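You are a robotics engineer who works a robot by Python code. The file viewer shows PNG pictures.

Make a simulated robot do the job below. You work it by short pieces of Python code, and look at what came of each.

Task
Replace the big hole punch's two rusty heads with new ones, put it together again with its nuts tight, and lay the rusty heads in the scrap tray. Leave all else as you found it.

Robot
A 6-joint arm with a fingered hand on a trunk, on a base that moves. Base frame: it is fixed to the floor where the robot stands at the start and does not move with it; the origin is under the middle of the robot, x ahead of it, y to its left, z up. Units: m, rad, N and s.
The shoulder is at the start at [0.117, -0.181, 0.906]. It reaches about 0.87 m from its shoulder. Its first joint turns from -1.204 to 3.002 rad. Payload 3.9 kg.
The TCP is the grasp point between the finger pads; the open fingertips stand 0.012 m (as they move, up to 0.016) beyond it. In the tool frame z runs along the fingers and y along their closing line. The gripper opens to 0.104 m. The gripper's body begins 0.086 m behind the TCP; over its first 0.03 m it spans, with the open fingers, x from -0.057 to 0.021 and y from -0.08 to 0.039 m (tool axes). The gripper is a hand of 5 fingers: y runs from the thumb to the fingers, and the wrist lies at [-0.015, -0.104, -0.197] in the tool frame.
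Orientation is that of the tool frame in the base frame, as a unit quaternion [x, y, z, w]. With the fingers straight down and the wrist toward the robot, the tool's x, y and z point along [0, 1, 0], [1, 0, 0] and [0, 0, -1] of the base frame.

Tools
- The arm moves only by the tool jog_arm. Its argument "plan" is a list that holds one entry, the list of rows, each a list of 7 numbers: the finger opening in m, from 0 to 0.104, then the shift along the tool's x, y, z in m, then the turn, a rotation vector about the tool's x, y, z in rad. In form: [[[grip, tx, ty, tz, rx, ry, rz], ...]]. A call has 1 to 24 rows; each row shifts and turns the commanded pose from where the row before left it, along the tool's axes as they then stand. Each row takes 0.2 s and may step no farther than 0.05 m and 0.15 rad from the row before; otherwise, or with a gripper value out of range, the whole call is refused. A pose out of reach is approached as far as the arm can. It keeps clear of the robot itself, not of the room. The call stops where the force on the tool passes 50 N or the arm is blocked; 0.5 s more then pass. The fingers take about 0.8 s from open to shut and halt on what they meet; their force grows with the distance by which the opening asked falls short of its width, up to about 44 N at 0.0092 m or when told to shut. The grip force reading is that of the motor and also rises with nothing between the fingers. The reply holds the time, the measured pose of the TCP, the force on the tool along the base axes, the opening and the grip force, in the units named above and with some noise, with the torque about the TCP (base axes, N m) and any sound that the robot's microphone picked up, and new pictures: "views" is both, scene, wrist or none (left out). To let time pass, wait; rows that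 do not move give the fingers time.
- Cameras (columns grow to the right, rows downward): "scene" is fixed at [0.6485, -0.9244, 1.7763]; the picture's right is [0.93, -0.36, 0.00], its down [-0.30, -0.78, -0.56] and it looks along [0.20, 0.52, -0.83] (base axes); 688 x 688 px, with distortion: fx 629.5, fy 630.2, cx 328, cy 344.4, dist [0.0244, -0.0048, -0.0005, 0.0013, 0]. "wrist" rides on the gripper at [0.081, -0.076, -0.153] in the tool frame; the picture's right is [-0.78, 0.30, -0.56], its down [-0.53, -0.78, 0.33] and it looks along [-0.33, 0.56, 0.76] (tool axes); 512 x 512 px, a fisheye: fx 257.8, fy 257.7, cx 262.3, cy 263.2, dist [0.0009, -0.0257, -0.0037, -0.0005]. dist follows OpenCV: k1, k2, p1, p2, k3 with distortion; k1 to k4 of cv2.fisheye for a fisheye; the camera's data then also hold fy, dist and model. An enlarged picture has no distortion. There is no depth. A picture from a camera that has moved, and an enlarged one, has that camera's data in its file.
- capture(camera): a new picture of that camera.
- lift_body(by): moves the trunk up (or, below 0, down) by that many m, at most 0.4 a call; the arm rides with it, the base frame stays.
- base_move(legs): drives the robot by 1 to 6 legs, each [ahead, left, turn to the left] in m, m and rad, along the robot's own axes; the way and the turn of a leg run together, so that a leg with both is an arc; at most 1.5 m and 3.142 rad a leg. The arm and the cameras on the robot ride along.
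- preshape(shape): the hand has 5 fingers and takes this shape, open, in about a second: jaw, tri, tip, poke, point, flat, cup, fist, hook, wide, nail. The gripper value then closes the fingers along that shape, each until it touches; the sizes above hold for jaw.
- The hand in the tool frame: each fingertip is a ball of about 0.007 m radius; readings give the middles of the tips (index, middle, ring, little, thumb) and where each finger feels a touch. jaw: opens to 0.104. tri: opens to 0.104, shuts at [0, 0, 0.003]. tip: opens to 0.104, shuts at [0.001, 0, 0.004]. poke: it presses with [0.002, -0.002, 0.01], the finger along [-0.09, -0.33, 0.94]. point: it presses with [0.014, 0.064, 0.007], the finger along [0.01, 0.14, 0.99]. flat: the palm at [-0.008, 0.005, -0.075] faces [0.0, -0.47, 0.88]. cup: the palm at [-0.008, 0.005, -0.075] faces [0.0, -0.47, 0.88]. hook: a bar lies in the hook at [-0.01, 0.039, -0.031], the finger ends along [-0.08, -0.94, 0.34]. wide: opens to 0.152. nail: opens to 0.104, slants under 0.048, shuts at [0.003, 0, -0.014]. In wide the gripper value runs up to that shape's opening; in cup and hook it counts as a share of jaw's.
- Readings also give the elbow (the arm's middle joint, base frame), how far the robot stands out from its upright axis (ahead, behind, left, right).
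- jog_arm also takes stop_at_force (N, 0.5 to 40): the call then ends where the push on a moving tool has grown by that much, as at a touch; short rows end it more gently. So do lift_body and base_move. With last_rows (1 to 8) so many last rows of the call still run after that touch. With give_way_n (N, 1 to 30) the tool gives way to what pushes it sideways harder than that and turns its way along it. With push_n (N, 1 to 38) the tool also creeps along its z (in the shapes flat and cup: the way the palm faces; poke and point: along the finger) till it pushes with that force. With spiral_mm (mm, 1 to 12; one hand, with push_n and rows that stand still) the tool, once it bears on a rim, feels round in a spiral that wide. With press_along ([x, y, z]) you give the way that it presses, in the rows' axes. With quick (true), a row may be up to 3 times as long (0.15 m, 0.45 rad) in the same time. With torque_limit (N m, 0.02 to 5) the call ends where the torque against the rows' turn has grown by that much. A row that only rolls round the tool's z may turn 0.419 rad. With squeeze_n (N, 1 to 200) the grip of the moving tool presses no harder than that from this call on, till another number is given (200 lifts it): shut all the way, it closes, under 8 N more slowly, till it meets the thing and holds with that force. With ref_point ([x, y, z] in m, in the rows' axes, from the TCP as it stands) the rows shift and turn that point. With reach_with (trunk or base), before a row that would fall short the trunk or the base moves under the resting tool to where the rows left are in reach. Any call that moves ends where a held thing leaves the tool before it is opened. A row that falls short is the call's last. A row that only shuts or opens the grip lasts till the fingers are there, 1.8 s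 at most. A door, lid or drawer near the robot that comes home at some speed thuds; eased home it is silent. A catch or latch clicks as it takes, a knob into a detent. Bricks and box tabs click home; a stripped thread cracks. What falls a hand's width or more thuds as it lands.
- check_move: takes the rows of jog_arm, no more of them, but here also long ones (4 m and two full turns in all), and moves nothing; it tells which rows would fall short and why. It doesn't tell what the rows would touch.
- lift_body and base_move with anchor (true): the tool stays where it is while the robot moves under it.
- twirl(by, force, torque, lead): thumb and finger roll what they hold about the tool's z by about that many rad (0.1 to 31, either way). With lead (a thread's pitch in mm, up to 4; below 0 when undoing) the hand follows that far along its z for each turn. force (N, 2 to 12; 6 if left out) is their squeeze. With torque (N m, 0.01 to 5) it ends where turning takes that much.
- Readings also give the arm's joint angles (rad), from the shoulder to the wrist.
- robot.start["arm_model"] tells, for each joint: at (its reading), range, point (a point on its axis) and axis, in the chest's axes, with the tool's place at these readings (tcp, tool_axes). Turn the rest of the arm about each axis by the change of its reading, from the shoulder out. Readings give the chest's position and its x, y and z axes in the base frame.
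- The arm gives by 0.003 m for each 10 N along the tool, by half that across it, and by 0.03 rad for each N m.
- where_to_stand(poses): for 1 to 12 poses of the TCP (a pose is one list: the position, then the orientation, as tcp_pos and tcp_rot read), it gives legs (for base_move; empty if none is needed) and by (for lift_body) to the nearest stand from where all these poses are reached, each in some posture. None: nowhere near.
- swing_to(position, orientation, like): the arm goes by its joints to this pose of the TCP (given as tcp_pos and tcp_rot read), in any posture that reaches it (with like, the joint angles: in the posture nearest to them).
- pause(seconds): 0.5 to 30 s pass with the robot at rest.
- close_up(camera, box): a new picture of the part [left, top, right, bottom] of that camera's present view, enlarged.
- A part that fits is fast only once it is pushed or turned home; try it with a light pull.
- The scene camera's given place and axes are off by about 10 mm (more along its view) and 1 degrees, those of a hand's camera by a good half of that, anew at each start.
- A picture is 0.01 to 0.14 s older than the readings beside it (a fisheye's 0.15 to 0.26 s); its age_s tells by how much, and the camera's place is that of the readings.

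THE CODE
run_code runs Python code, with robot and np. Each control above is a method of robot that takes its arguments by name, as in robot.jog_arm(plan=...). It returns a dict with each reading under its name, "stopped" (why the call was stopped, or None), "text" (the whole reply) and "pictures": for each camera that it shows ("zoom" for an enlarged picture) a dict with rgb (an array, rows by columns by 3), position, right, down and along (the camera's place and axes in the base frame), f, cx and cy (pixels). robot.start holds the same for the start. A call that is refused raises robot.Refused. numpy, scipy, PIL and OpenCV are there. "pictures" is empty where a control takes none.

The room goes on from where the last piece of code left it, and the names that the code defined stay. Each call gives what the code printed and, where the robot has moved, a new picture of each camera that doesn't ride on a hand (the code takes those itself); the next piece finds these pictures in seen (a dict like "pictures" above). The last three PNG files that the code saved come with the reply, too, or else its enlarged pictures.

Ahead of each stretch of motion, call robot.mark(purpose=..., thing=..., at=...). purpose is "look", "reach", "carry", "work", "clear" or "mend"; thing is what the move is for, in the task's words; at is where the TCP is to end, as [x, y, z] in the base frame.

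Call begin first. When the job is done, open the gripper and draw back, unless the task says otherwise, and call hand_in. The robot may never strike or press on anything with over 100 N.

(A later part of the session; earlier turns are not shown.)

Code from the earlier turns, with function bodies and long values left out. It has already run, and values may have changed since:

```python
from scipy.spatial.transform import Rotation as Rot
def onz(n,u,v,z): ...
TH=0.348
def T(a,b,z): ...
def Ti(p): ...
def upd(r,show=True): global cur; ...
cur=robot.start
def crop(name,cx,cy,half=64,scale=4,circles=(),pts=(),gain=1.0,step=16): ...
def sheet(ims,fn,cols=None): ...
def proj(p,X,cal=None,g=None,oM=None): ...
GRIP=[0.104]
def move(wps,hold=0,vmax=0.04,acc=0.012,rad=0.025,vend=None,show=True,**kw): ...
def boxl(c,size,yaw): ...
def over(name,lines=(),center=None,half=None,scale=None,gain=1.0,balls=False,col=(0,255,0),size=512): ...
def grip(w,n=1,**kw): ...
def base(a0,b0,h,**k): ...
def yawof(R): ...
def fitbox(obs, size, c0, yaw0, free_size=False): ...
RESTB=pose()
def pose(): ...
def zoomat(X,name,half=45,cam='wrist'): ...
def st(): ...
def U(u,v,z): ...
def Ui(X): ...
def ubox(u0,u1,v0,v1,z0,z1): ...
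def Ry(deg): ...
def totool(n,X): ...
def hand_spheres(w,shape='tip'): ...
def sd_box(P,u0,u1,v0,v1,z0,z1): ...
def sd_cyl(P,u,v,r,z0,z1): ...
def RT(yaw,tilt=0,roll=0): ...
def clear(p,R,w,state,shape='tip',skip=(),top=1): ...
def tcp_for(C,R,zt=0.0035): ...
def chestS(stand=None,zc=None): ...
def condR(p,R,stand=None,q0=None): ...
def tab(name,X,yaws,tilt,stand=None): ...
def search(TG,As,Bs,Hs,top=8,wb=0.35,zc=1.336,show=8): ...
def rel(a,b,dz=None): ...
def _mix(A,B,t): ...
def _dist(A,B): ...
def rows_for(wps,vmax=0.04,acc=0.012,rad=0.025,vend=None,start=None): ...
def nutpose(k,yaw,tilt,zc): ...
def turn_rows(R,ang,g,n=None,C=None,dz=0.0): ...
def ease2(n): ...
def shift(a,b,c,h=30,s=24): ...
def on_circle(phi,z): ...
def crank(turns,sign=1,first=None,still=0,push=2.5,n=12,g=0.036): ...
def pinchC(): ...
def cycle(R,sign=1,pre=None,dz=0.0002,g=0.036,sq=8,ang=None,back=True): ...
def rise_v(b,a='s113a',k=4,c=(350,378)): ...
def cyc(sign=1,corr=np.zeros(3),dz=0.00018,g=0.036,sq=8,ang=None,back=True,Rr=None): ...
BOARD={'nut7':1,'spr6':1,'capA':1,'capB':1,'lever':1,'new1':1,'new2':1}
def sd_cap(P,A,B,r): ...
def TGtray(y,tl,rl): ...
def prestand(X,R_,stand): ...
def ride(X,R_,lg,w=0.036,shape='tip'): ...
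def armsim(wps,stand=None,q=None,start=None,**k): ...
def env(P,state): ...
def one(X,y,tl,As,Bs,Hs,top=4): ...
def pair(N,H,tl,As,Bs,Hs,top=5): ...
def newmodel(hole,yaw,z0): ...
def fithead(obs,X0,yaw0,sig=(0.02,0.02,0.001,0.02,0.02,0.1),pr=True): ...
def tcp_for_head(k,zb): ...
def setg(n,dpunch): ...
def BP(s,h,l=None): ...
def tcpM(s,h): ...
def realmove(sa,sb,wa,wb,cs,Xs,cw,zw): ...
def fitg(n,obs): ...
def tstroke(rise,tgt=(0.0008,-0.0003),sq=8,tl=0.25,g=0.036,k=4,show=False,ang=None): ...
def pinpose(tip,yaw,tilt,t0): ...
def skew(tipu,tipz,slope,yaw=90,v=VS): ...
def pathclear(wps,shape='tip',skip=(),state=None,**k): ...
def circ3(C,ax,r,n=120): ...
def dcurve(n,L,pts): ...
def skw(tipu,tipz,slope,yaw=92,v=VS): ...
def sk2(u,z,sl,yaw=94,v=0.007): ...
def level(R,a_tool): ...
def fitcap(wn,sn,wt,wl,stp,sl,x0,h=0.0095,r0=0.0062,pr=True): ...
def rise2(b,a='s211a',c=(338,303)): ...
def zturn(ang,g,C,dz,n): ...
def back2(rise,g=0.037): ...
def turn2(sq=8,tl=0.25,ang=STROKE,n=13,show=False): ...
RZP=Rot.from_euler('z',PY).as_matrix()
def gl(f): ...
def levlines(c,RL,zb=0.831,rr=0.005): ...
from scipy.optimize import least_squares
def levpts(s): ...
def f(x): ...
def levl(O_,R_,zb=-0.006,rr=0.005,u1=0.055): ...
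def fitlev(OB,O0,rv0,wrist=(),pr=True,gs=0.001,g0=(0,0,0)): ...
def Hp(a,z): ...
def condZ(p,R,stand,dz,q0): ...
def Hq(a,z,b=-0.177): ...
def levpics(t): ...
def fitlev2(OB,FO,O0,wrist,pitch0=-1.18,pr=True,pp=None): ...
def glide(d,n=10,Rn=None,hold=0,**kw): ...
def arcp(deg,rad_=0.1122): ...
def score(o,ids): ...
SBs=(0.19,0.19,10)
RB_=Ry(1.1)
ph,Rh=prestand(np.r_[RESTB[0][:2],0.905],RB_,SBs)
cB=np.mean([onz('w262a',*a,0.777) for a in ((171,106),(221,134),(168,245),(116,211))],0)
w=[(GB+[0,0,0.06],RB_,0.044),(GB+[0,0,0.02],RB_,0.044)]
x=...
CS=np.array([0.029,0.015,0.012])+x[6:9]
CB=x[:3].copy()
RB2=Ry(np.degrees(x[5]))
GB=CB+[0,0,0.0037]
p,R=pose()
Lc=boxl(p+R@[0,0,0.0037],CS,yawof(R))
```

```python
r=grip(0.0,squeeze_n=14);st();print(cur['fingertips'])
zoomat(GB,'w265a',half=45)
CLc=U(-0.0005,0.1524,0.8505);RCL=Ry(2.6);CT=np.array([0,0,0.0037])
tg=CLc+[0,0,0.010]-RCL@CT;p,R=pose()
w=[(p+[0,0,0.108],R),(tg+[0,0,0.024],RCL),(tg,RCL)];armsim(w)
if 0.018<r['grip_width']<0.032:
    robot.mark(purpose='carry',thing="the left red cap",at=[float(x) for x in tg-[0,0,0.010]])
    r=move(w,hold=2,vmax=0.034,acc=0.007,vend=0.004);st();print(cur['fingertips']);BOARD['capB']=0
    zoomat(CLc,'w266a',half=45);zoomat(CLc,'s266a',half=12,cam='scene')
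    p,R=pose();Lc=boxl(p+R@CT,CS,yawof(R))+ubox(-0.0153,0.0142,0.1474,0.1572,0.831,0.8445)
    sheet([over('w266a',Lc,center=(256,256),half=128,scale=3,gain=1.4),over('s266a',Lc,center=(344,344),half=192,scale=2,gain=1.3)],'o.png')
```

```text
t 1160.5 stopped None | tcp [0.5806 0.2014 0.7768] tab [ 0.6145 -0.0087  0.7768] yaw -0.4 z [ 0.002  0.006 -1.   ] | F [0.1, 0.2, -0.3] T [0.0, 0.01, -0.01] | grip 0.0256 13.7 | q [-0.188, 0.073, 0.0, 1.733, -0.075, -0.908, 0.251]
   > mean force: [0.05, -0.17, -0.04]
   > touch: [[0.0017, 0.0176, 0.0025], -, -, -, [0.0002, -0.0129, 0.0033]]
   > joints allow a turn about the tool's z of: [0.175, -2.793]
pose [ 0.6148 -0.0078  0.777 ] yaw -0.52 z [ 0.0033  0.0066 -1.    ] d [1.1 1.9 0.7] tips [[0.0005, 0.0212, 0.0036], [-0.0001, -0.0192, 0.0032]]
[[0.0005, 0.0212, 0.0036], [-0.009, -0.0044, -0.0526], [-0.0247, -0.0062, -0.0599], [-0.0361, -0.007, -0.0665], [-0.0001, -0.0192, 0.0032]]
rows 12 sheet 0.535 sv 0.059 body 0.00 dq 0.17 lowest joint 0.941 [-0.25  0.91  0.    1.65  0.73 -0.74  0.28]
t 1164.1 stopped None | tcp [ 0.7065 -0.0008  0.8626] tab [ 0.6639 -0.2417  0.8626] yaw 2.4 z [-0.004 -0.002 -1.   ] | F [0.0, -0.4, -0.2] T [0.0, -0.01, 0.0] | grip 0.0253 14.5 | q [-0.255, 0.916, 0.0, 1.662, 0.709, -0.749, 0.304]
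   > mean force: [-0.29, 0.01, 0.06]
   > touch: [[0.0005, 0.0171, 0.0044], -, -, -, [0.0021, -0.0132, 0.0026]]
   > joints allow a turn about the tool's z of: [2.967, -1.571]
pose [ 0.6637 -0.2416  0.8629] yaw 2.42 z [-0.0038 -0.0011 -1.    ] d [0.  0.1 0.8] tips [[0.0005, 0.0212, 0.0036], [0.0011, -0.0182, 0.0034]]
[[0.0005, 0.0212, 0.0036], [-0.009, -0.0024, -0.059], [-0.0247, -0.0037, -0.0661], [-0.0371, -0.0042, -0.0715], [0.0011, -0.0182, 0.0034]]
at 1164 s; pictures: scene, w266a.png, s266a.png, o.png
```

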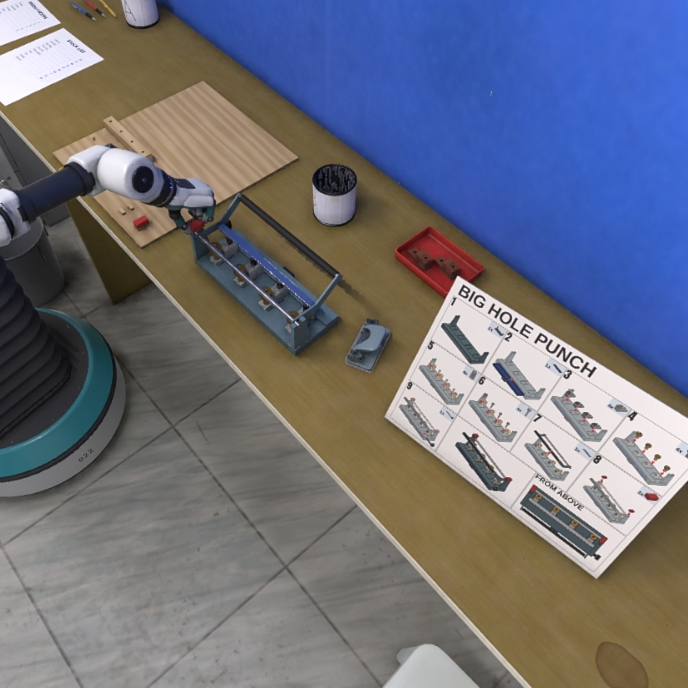

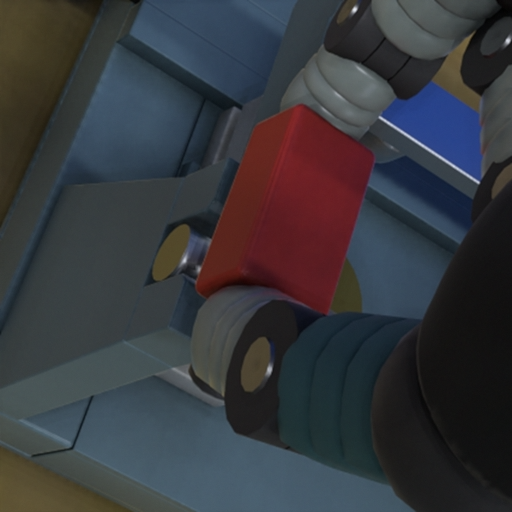

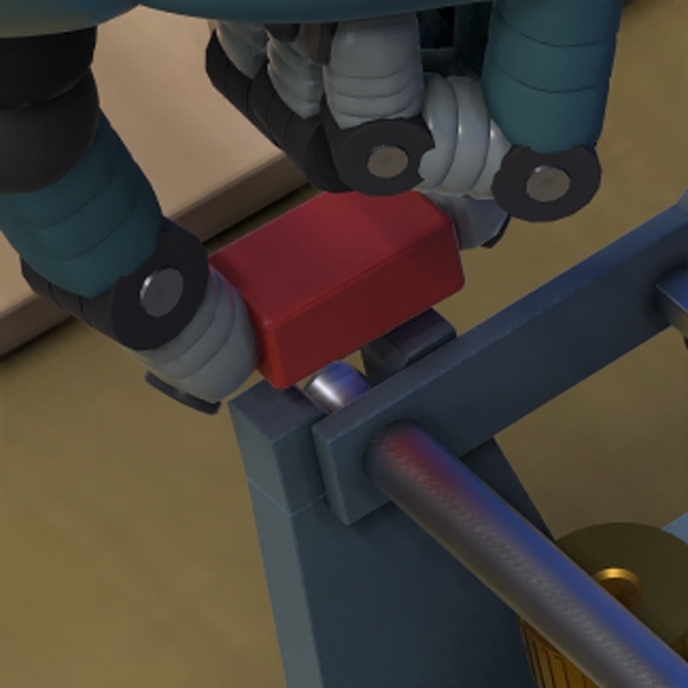

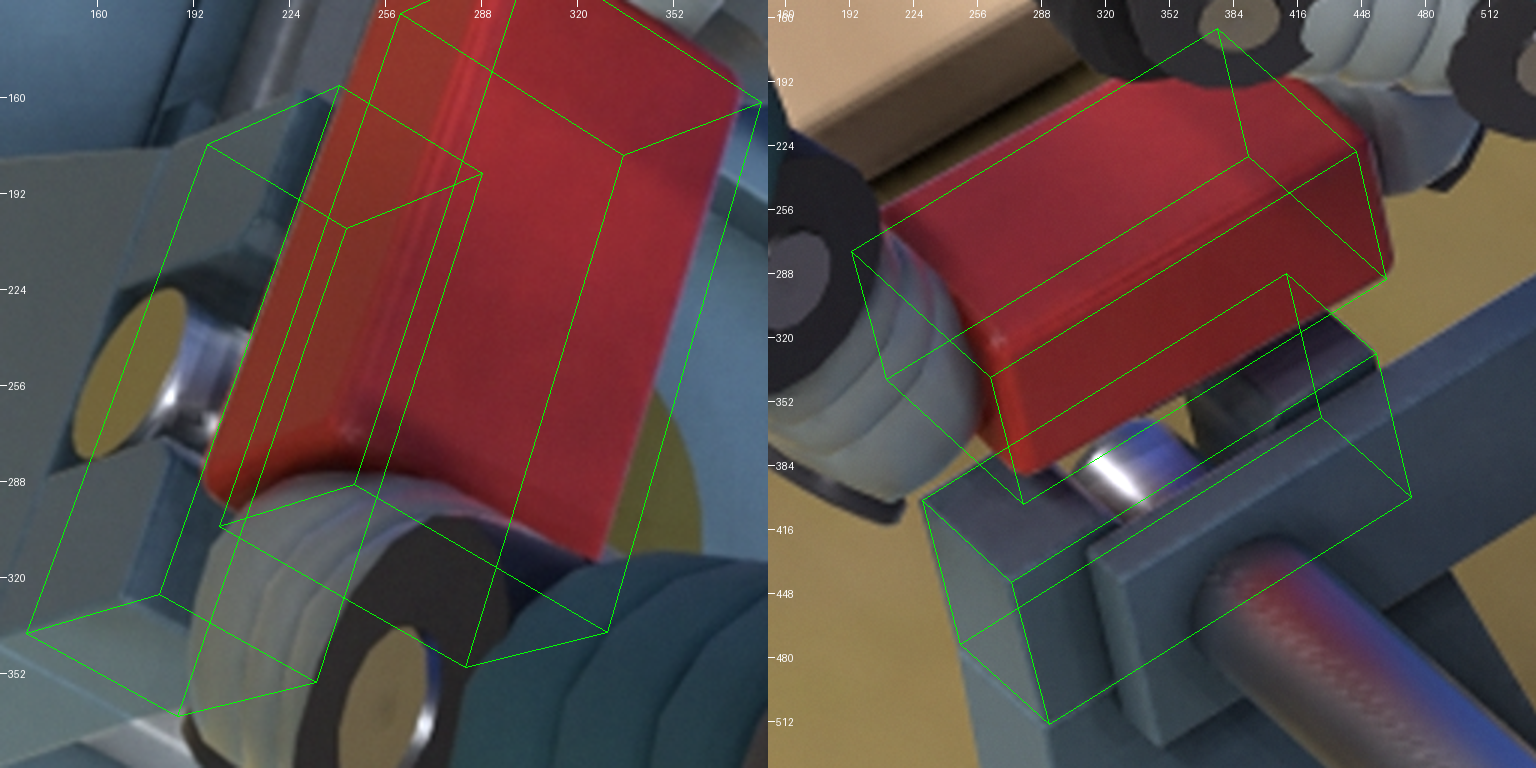

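```python
def fitcapbox(obs,c0,pr=True):
    def f(x):
        R_=RZP@Rot.from_rotvec(x[3:6]).as_matrix()
        return np.r_[np.concatenate([proj(n,x[:3]+R_@(CS/2*np.array(sg)))[0]-[u,v] for n,u,v,sg in obs]),x[3:6]/0.2]
    s=least_squares(f,np.r_[c0,0,0,0],x_scale=1e-3);x=s.x
    if pr: print('cap',Ui(x[:3]).round(4),'rot(u,v,z)',np.degrees(x[3:]).round(1),'res',s.fun[:-3].round(1))
    return x[:3].copy(),RZP@Rot.from_rotvec(x[3:6]).as_matrix()
def boxR(c,R_,s):
    P=lambda a,b,d:c+R_@(np.array(s)/2*[a,b,d]);return [np.array([P(1,1,z),P(1,-1,z),P(-1,-1,z),P(-1,1,z),P(1,1,z)]) for z in (1,-1)]+[np.array([P(a,b,1),P(a,b,-1)]) for a in (1,-1) for b in (1,-1)]
fitg('w266a',[(U(-0.0153,0.1572,0.8445),168.7,326.7),(U(0.0142,0.1572,0.8445),229.3,158),(U(-0.0061,0.1572,0.8308),143.7,286.7),(U(0.0052,0.1572,0.8308),167.3,224.7)])
cc,Rc=fitcapbox([('w266a',301,102,(1,1,1)),('w266a',376.5,154,(1,-1,1)),('w266a',253,127,(1,1,-1)),('w266a',193.5,291.5,(-1,1,-1)),('w266a',240,269,(-1,1,1)),('s266a',266.5,322,(-1,-1,1)),('s266a',280.5,391,(-1,-1,-1)),('s266a',451.5,217,(1,-1,1)),('s266a',466,285.5,(1,-1,-1))],CLc+[0,0,0.01])
Lc=boxR(cc,Rc,CS)+ubox(-0.0153,0.0142,0.1474,0.1572,0.831,0.8445);print(totool('w266a',cc).round(4))
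sheet([over('w266a',Lc,center=(270,220),half=128,scale=3,gain=1.4),over('s266a',Lc,center=(344,344),half=192,scale=2,gain=1.3)],'o.png')
```

```text
cam shift mm [ 0.4 -1.   1.8] res [-0.4  0.2 -0.2 -0.3  0.4  0.1  0.2 -0.1]
cap [0.0016 0.1523 0.8604] rot(u,v,z) [-0.3  2.1 -1.9] res [-2.   0.8 -1.8  1.   2.2 -1.2  0.3 -0.6 -1.1  4.4 -0.6 -0.3 -0.4 -3.8  2.9  1.5  1.  -1.2]
[0.0012 0.0011 0.0043]
at 1164 s; pictures: o.png
```

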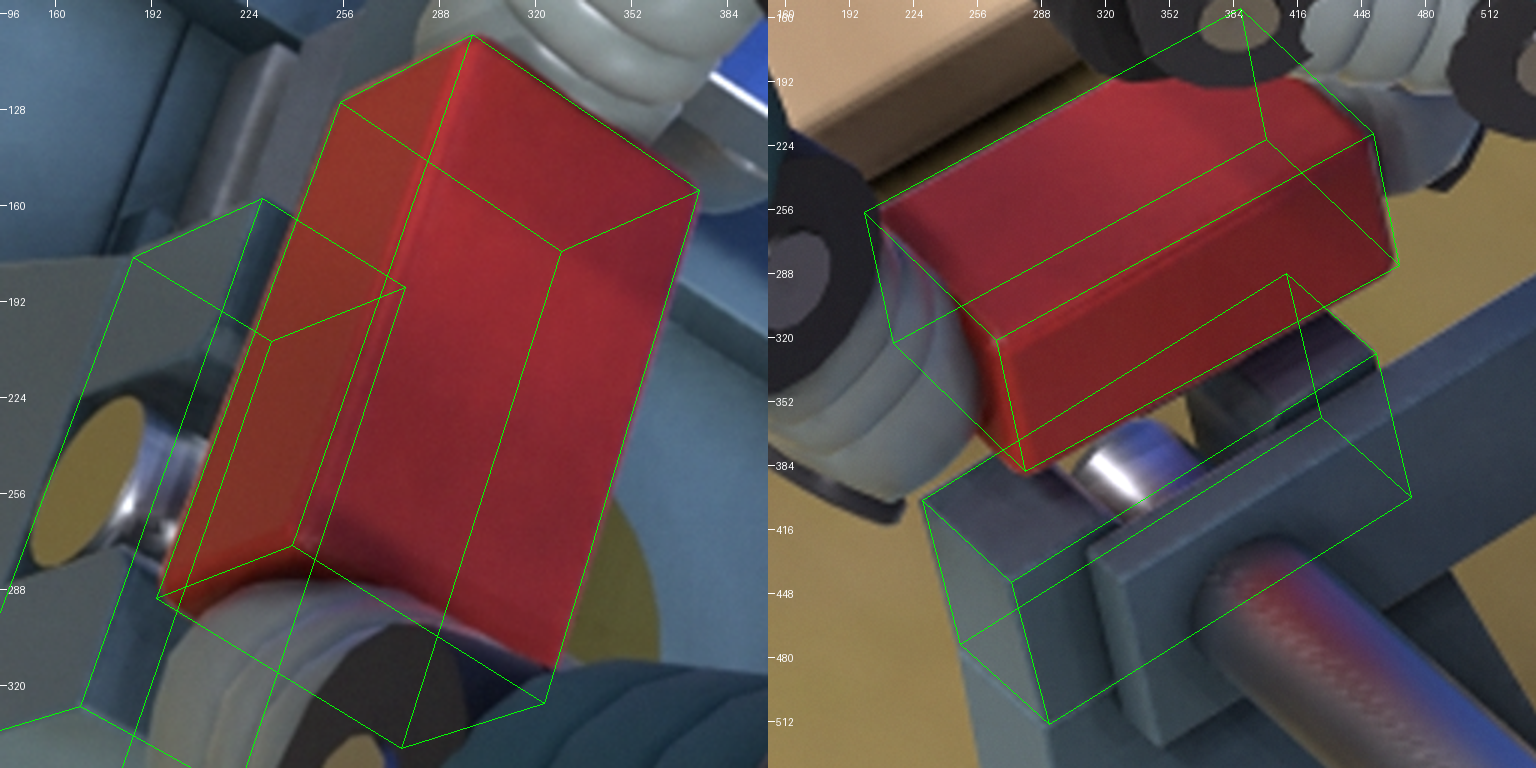

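```python
p,R=pose();dR=RZP@Rc.T;tgc=U(-0.0005,0.1526,0.8550)
pc_=p+R@np.array([0.0012,0.0011,0.0043]);Rn=dR@R;pn=pc_+(tgc-cc)+dR@(p-pc_)
r=move([(pn+[0,0,0.002],Rn),(pn,Rn)],hold=2,vmax=0.004,acc=0.002,rad=0.002,stop_at_force=3);st()
zoomat(CLc,'w267a',half=45);zoomat(CLc,'s267a',half=12,cam='scene')
sheet([crop('w267a',256,230,128,3,gain=1.5),crop('s267a',344,344,192,2,gain=1.4,step=32)],'o.png')
```

```text
t 1166.1 stopped None | tcp [ 0.7043 -0.0013  0.8593] tab [ 0.6616 -0.2414  0.8593] yaw 4.5 z [ 0.026  0.021 -0.999] | F [-1.2, -0.1, 0.0] T [-0.03, 0.0, -0.02] | grip 0.0253 14.0 | q [-0.288, 0.925, 0.0, 1.655, 0.742, -0.667, 0.264]
   > mean force: [0.14, -0.04, -0.29]
   > touch: [[0.0008, 0.0173, 0.0038], -, -, -, [0.0012, -0.0131, 0.0026]]
   > joints allow a turn about the tool's z of: [3.142, -1.745]
pose [ 0.6621 -0.2413  0.8588] yaw 4.44 z [ 0.0297  0.0099 -0.9995] d [ 0.6  0.5 -1.5] tips [[0.0005, 0.0212, 0.0036], [0.0005, -0.018, 0.003]]
at 1166 s; pictures: scene, w267a.png, s267a.png, o.png
```

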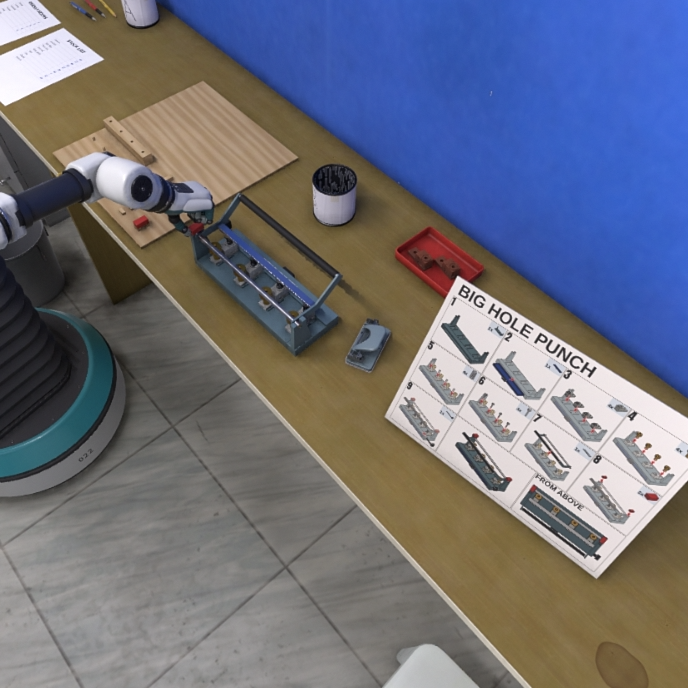

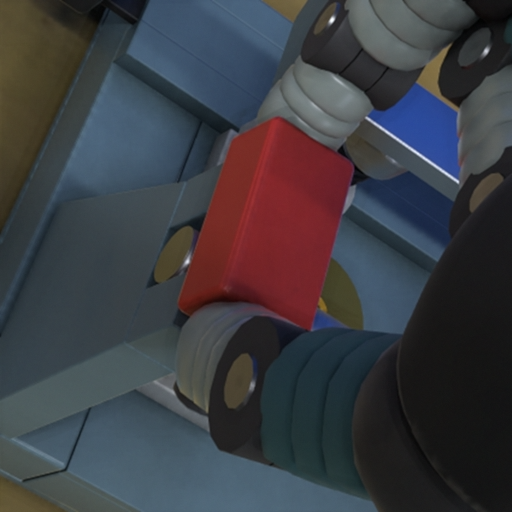

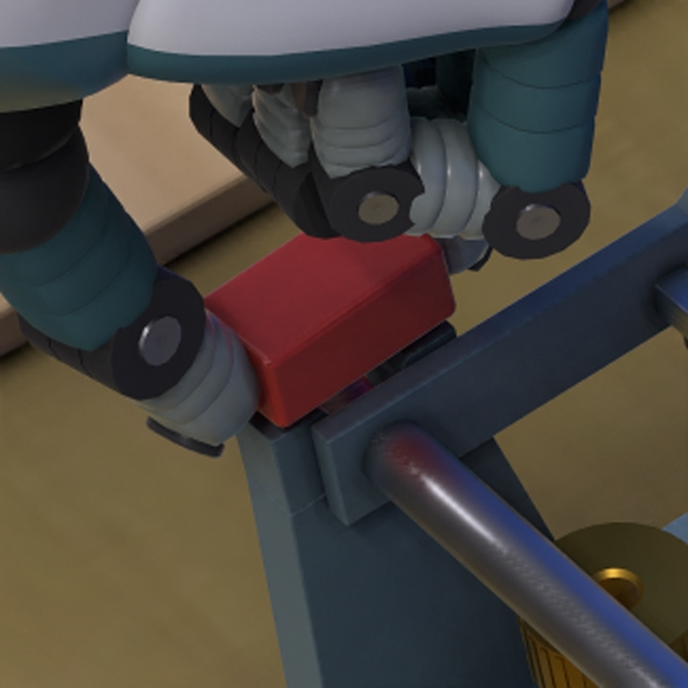

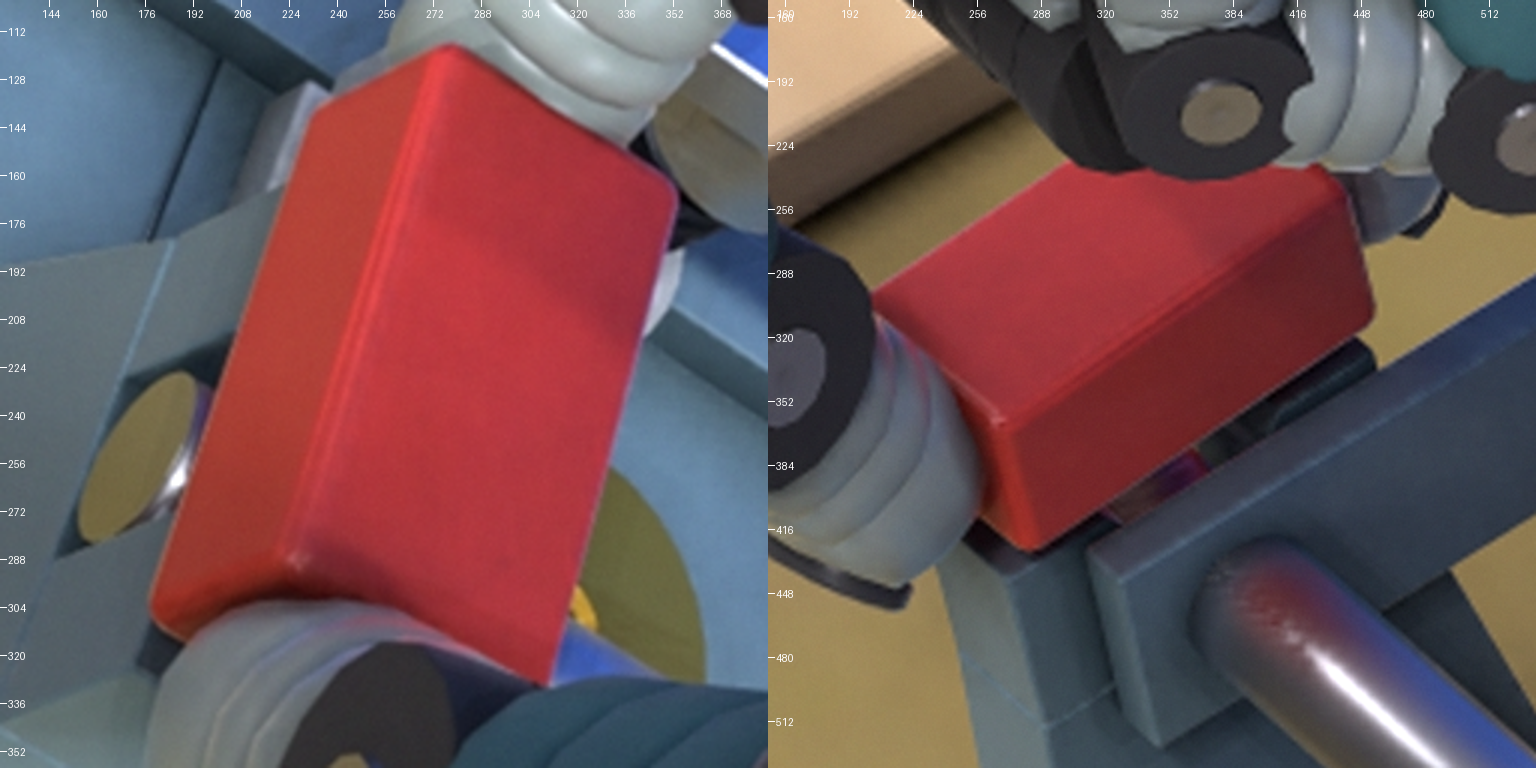

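```python
fitg('w267a',[(U(-0.0153,0.1572,0.8445),173,324),(U(0.0142,0.1572,0.8308),186,181),(U(-0.0061,0.1572,0.8308),146.5,287.5),(U(0.0052,0.1572,0.8308),168,228)])
cc,Rc=fitcapbox([('w267a',276,114.5,(1,1,1)),('w267a',355.5,163.5,(1,-1,1)),('w267a',232,137,(1,1,-1)),('w267a',176.5,306,(-1,1,-1)),('w267a',223,287,(-1,1,1)),('s267a',268,363,(-1,-1,1)),('s267a',282,429,(-1,-1,-1)),('s267a',440,243,(1,-1,1)),('s267a',457,312,(1,-1,-1))],CLc+[0,0,0.005])
Lc=boxR(cc,Rc,CS)+ubox(-0.0153,0.0142,0.1474,0.1572,0.831,0.8445)
sheet([over('w267a',Lc,center=(256,230),half=128,scale=3,gain=1.4),over('s267a',Lc,center=(344,344),half=192,scale=2,gain=1.3)],'o.png')
```

```text
cam shift mm [-0.4 -0.   1.2] res [-1.2 -0.5  1.2  0.3 -1.   0.8  1.2 -0.7]
cap [-0.0004  0.1528  0.8553] rot(u,v,z) [ 0.8 -0.   2. ] res [ 0.6  1.2 -2.9  2.   0.1  1.2 -0.7  0.9 -1.3  3.1 -1.3 -0.7  0.6 -4.2  4.   2.   1.4 -4.1]
at 1166 s; pictures: o.png
```

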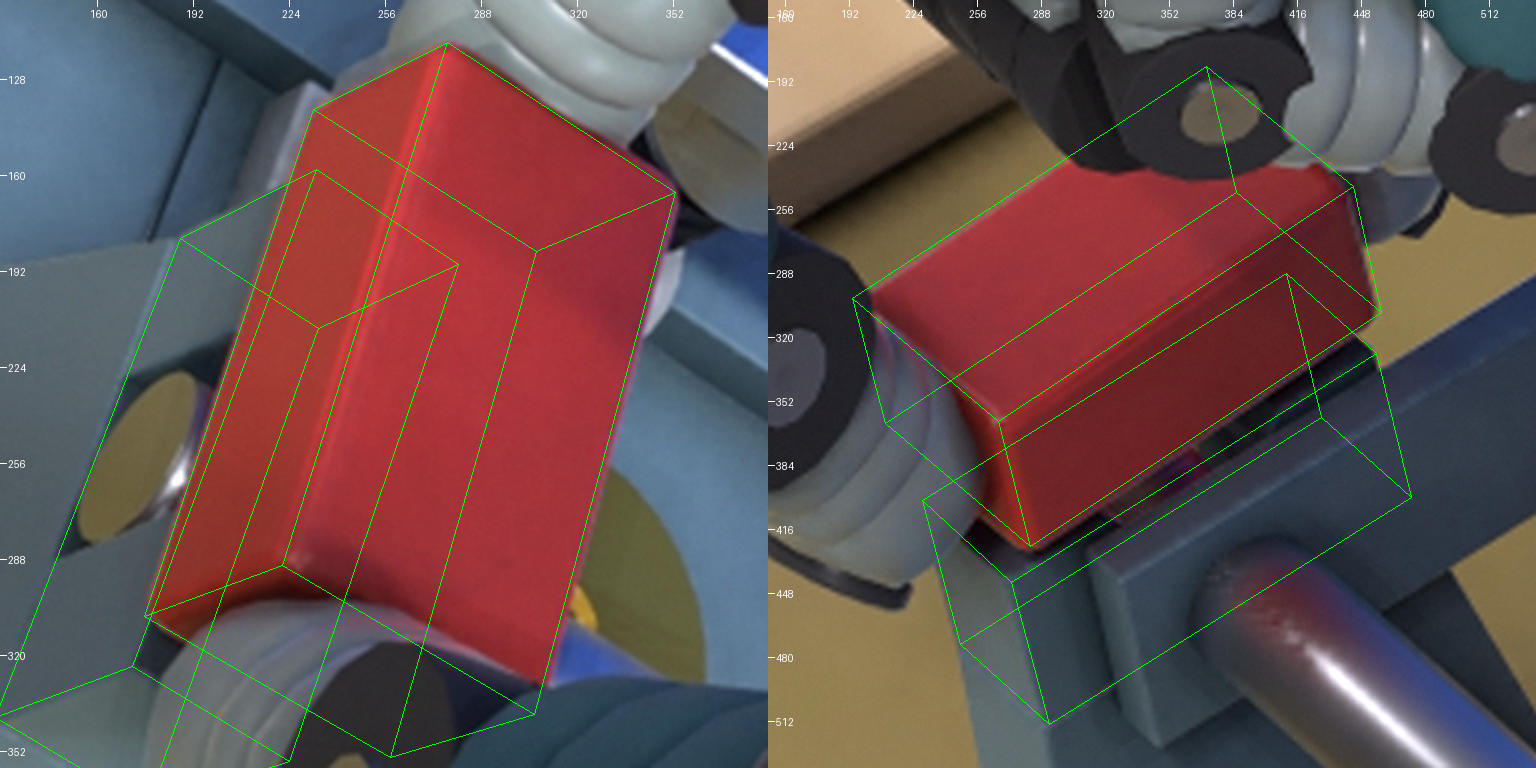

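```python
p,R=pose();Rn=Rot.from_euler('z',np.radians(-1.2)).as_matrix()@R;z0=p[2]
robot.mark(purpose='work',thing="the left red cap",at=[float(x) for x in p-[0,0,0.005]])
r=move([(p+[0,0,-0.002],Rn),(p+[0,0,-0.0095],Rn)],hold=2,vmax=0.0012,acc=0.001,rad=0.001,stop_at_force=12,squeeze_n=22);st();print(z0-pose()[0][2],cur['fingertips']);print(r['text'][:900])
zoomat(CLc,'w268a',half=45);zoomat(CLc,'s268a',half=12,cam='scene')
Lc=boxR(U(-0.0005,0.1526,0.8503),RZP,CS)
sheet([crop('w268a',256,230,128,3,gain=1.5),over('s268a',Lc,center=(344,344),half=192,scale=2,gain=1.3)],'o.png')
```

```text
t 1169.4 stopped None | tcp [ 0.706  -0.0015  0.8523] tab [ 0.6632 -0.2422  0.8523] yaw 3.3 z [ 0.035  0.017 -0.999] | F [-1.4, -2.7, 10.7] T [0.0, 0.03, -0.15] | grip 0.0238 21.7 | q [-0.271, 0.892, 0.0, 1.634, 0.705, -0.667, 0.267]
   > mean force: [-1.38, -1.43, 8.19]
   > touch: [[0.0028, 0.0163, 0.0027], -, -, -, [0.0023, -0.0149, 0.0032]]
   > joints allow a turn about the tool's z of: [2.967, -1.571]
   > heard: snap
pose [ 0.6626 -0.2422  0.8523] yaw 3.26 z [ 0.0386  0.0054 -0.9992] d [ 0.3 -1.2  0.9] tips [[0.0028, 0.0181, 0.0027], [0.0017, -0.0168, 0.0033]]
0.006458798580249114 [[0.0028, 0.0181, 0.0027], [-0.0087, -0.0024, -0.0593], [-0.025, -0.004, -0.0657], [-0.0371, -0.0042, -0.0715], [0.0017, -0.0168, 0.0033]]
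clock: 1169.4
tcp_pos: [0.706, -0.0015, 0.8523]
tcp_rot: [0.55, 0.835, 0.017, 0.01]
force: [-1.4, -2.7, 10.7]
mean force: [-1.38, -1.43, 8.19]
ft_torque: [0.0, 0.03, -0.15]
grip_width: 0.0238
grip_force: 21.7
shape: tip
fingertips: [[0.0028, 0.0181, 0.0027], [-0.0087, -0.0024, -0.0593], [-0.025, -0.004, -0.0657], [-0.0371, -0.0042, -0.0715], [0.0017, -0.0168, 0.0033]]
touch: [[0.0028, 0.0163, 0.0027], -, -, -, [0.0023, -0.0149, 0.0032]]
joint angles: [-0.271, 0.892, 0.0, 1.634, 0.705, -0.667, 0.267]
elbow: [0.3176, -0.1445, 1.1276]
joints allow a turn about the tool's z of: [2.967, -1.571]
trunk travel left (down, up): [-0.437, 0.021]
robot x, y, heading: [0.1105, 0.2408, 0.528]
stands out: [0.437, 0.307, 0.291, 0.574]
chest position: [0.0864, 0.2217, 1.3329]
chest axes: [[0.8653, 0.5013, -0.0003], [-0.5013, 0.8653, 0.0035], [0.002, -0.0029, 1.0]]
heard: snap
at 1169 s; pictures: scene, w268a.png, s268a.png, o.png
```

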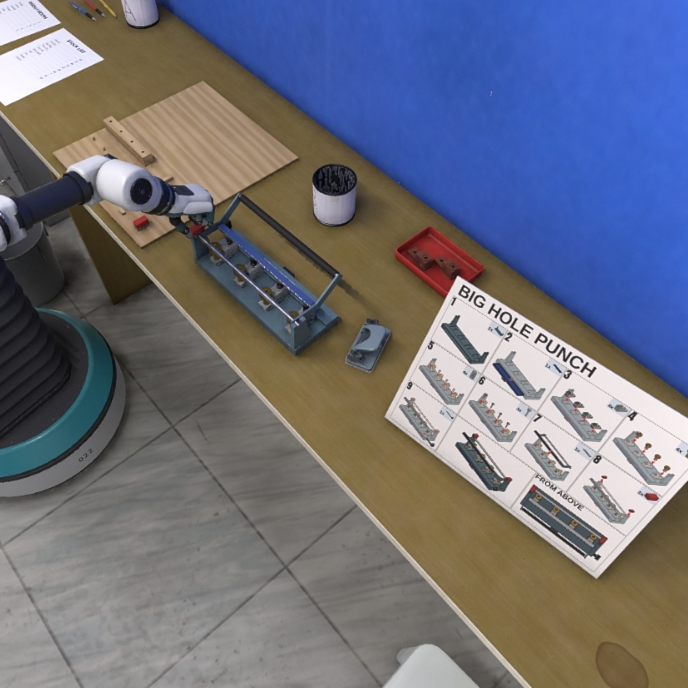

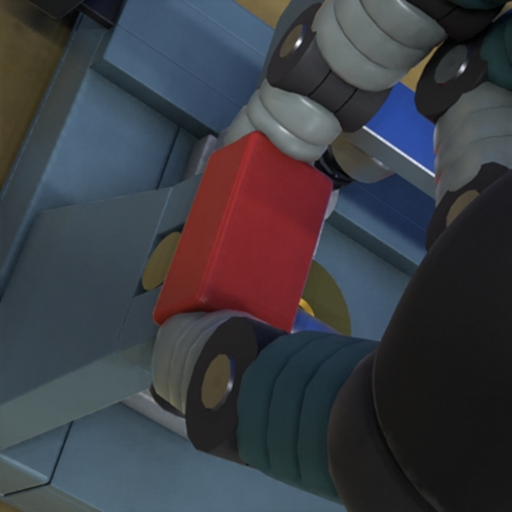

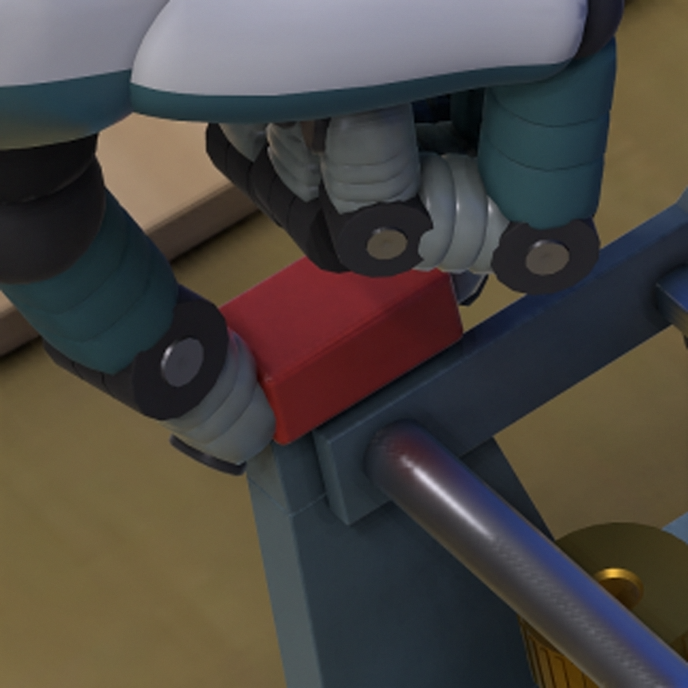

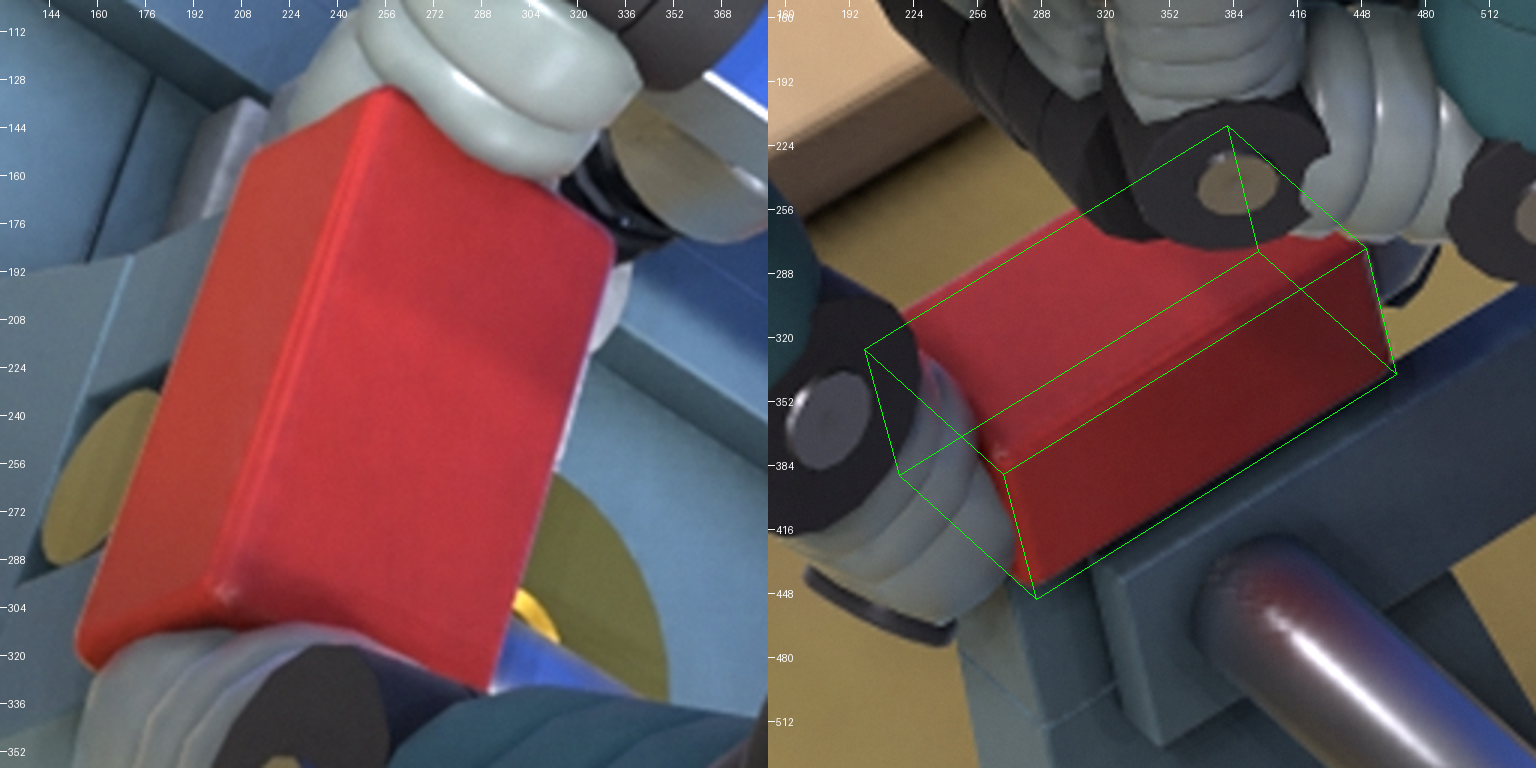

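```python
p,R=pose()
r=move([(p+[0,0,0.0038],R)],hold=2,vmax=0.002,acc=0.002);print(cur['mean force'])
p,R=pose()
r=move([(p+[0,0,0.0035],R)],hold=2,vmax=0.0008,acc=0.0008,stop_at_force=3);st();print(cur['fingertips'])
zoomat(CLc,'s269a',half=12,cam='scene');print(shift('s268a','s269a',(370,365),h=25,s=15))
sheet([crop('s268a',344,344,192,2,gain=1.4,step=32),crop('s269a',344,344,192,2,gain=1.4,step=32)],'o.png')
```

```text
t 1170.3 stopped None | tcp [ 0.7053 -0.0013  0.8528] tab [ 0.6626 -0.2417  0.8528] yaw 3.2 z [ 0.034  0.018 -0.999] | F [0.0, -0.6, 1.4] T [-0.02, 0.05, -0.15] | grip 0.0238 21.5 | q [-0.276, 0.899, 0.0, 1.639, 0.703, -0.667, 0.279]
   > mean force: [-0.54, -1.27, 2.28]
   > touch: [[0.0032, 0.0155, 0.0033], -, -, -, [0.0021, -0.0131, 0.003]]
   > joints allow a turn about the tool's z of: [2.967, -1.571]
[-0.54, -1.27, 2.28]
t 1171.5 stopped stopped in row 3: the force on the tool changed by as much as was asked; the commanded pose now lies on the row's line, as far along as the tool got | tcp [ 0.7052 -0.0013  0.8531] tab [ 0.6625 -0.2417  0.8531] yaw 3.2 z [ 0.033  0.017 -0.999] | F [1.2, -1.7, 0.2] T [-0.03, 0.03, -0.13] | grip 0.0233 22.1 | q [-0.279, 0.901, 0.0, 1.642, 0.703, -0.667, 0.283]
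   > touch: [[0.0023, 0.0159, 0.0033], -, -, -, [0.002, -0.0136, 0.0032]]
   > joints allow a turn about the tool's z of: [2.967, -1.571]
   > stopped in row 3: the force on the tool changed by as much as was asked; the commanded pose now lies on the row's line, as far along as the tool got
pose [ 0.6625 -0.242   0.8536] yaw 3.04 z [ 0.0362  0.0057 -0.9993] d [-1.3 -0.   0.6] tips [[0.0028, 0.0181, 0.0027], [0.0021, -0.0166, 0.0036]]
[[0.0028, 0.0181, 0.0027], [-0.0087, -0.0024, -0.0593], [-0.025, -0.004, -0.0657], [-0.0371, -0.0042, -0.0715], [0.0021, -0.0166, 0.0036]]
(array([0.0217, 0.0199]), 0.9731393456459045)
at 1172 s; pictures: scene, s269a.png, o.png
```

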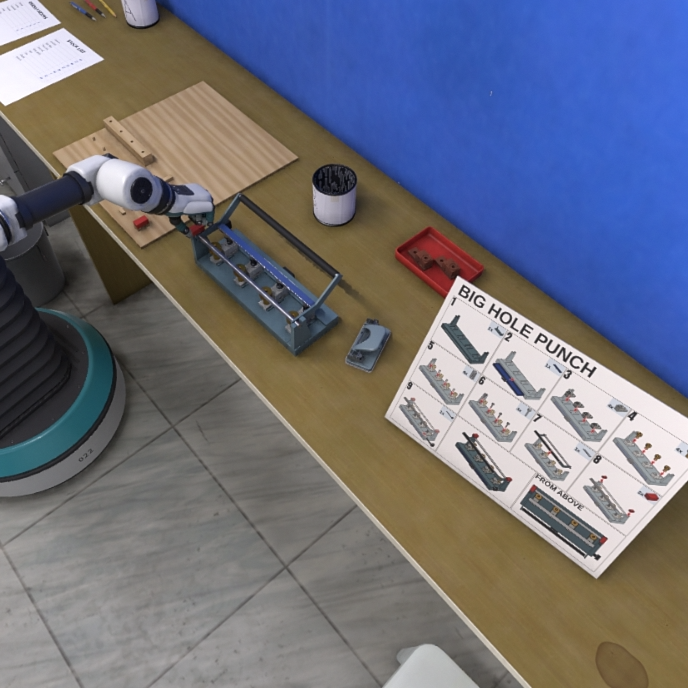

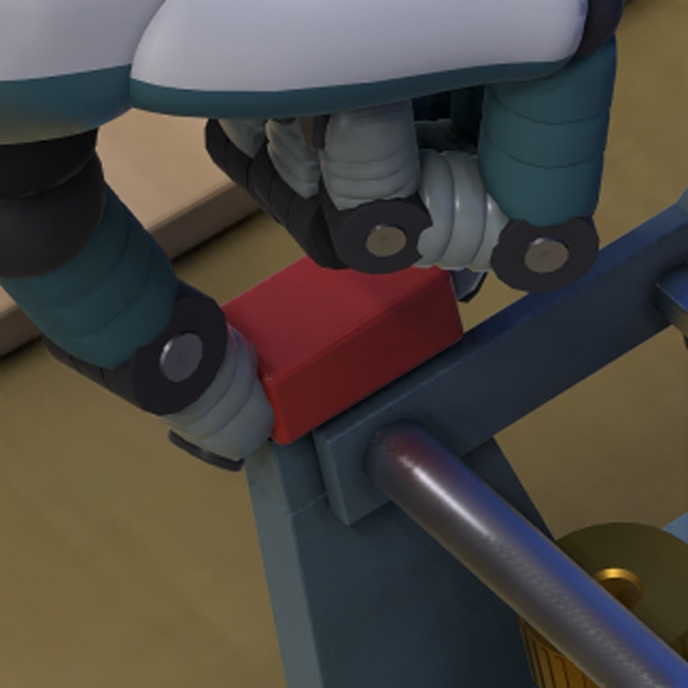

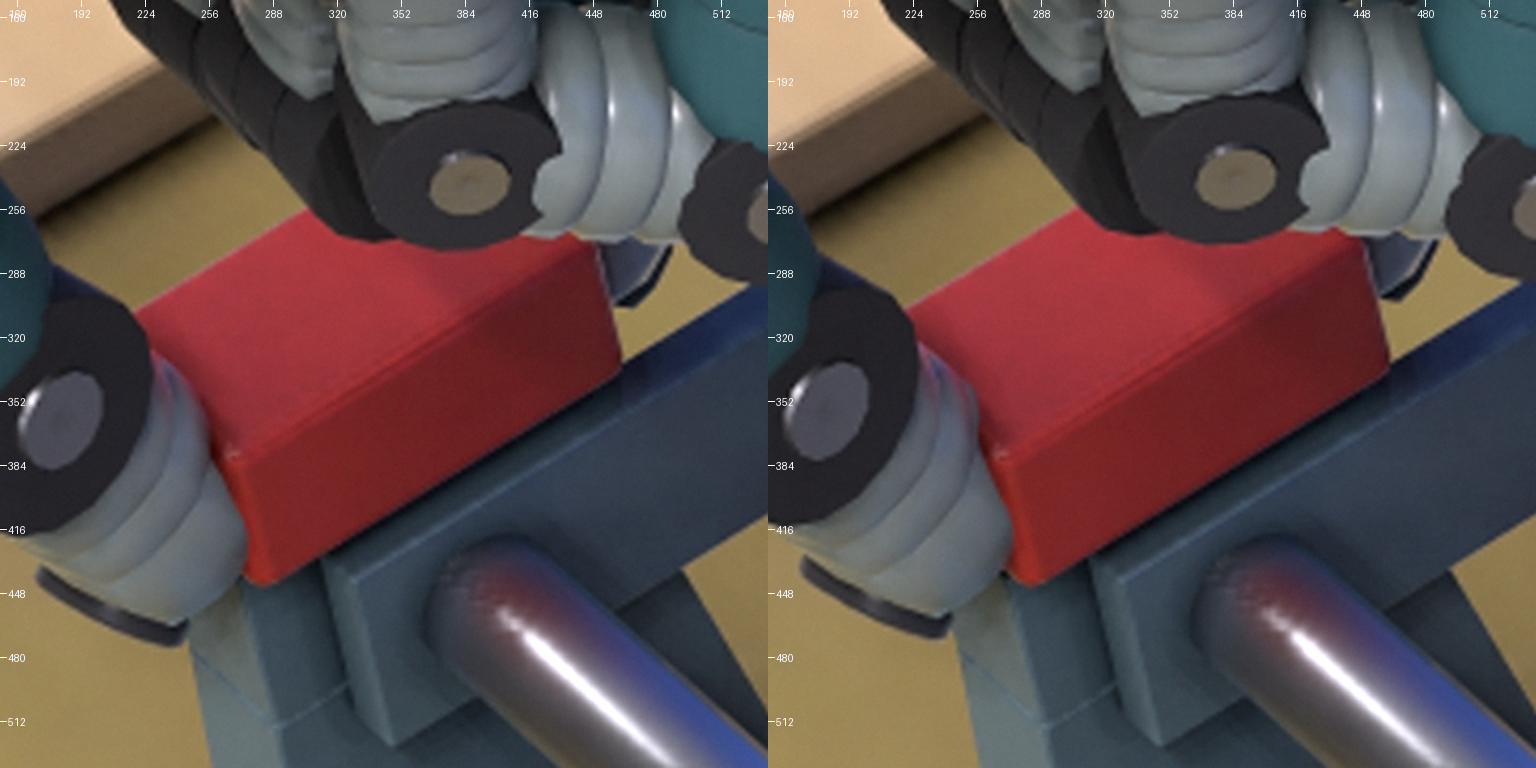

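```python
p,R=pose()
r=move([(p+[0,0,0.0022],R)],hold=3,vmax=0.0008,acc=0.0008,stop_at_force=4.5);st();print(cur['fingertips'])
zoomat(CLc,'s270a',half=12,cam='scene');print(shift('s268a','s270a',(370,365),h=25,s=15),shift('s268a','s270a',(283,425),h=16,s=12))
```

```text
t 1173.0 stopped stopped in row 5: the force on the tool changed by as much as was asked; the commanded pose now lies on the row's line, as far along as the tool got | tcp [ 0.7052 -0.0013  0.8532] tab [ 0.6625 -0.2417  0.8532] yaw 2.9 z [ 0.032  0.015 -0.999] | F [-0.1, -1.2, -1.7] T [-0.05, 0.02, -0.09] | grip 0.0233 21.5 | q [-0.278, 0.899, 0.0, 1.644, 0.696, -0.672, 0.29]
   > mean force: [2.51, -2.97, -3.99]
   > touch: [[0.0024, 0.0164, 0.0034], -, -, -, [0.0025, -0.0137, 0.0036]]
   > joints allow a turn about the tool's z of: [2.967, -1.745]
   > stopped in row 5: the force on the tool changed by as much as was asked; the commanded pose now lies on the row's line, as far along as the tool got
pose [ 0.6626 -0.2418  0.8541] yaw 2.89 z [ 0.0347  0.0026 -0.9994] d [-1.5  0.9  1.4] tips [[0.0028, 0.0181, 0.0027], [0.0021, -0.0166, 0.0036]]
[[0.0028, 0.0181, 0.0027], [-0.0087, -0.0024, -0.0593], [-0.025, -0.004, -0.0657], [-0.0371, -0.0042, -0.0715], [0.0021, -0.0166, 0.0036]]
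(array([-0.0188, -0.0058]), 0.973584771156311) (array([-2.9307, -5.1819]), 0.8452994227409363)
at 1173 s; pictures: scene, s270a.png
```

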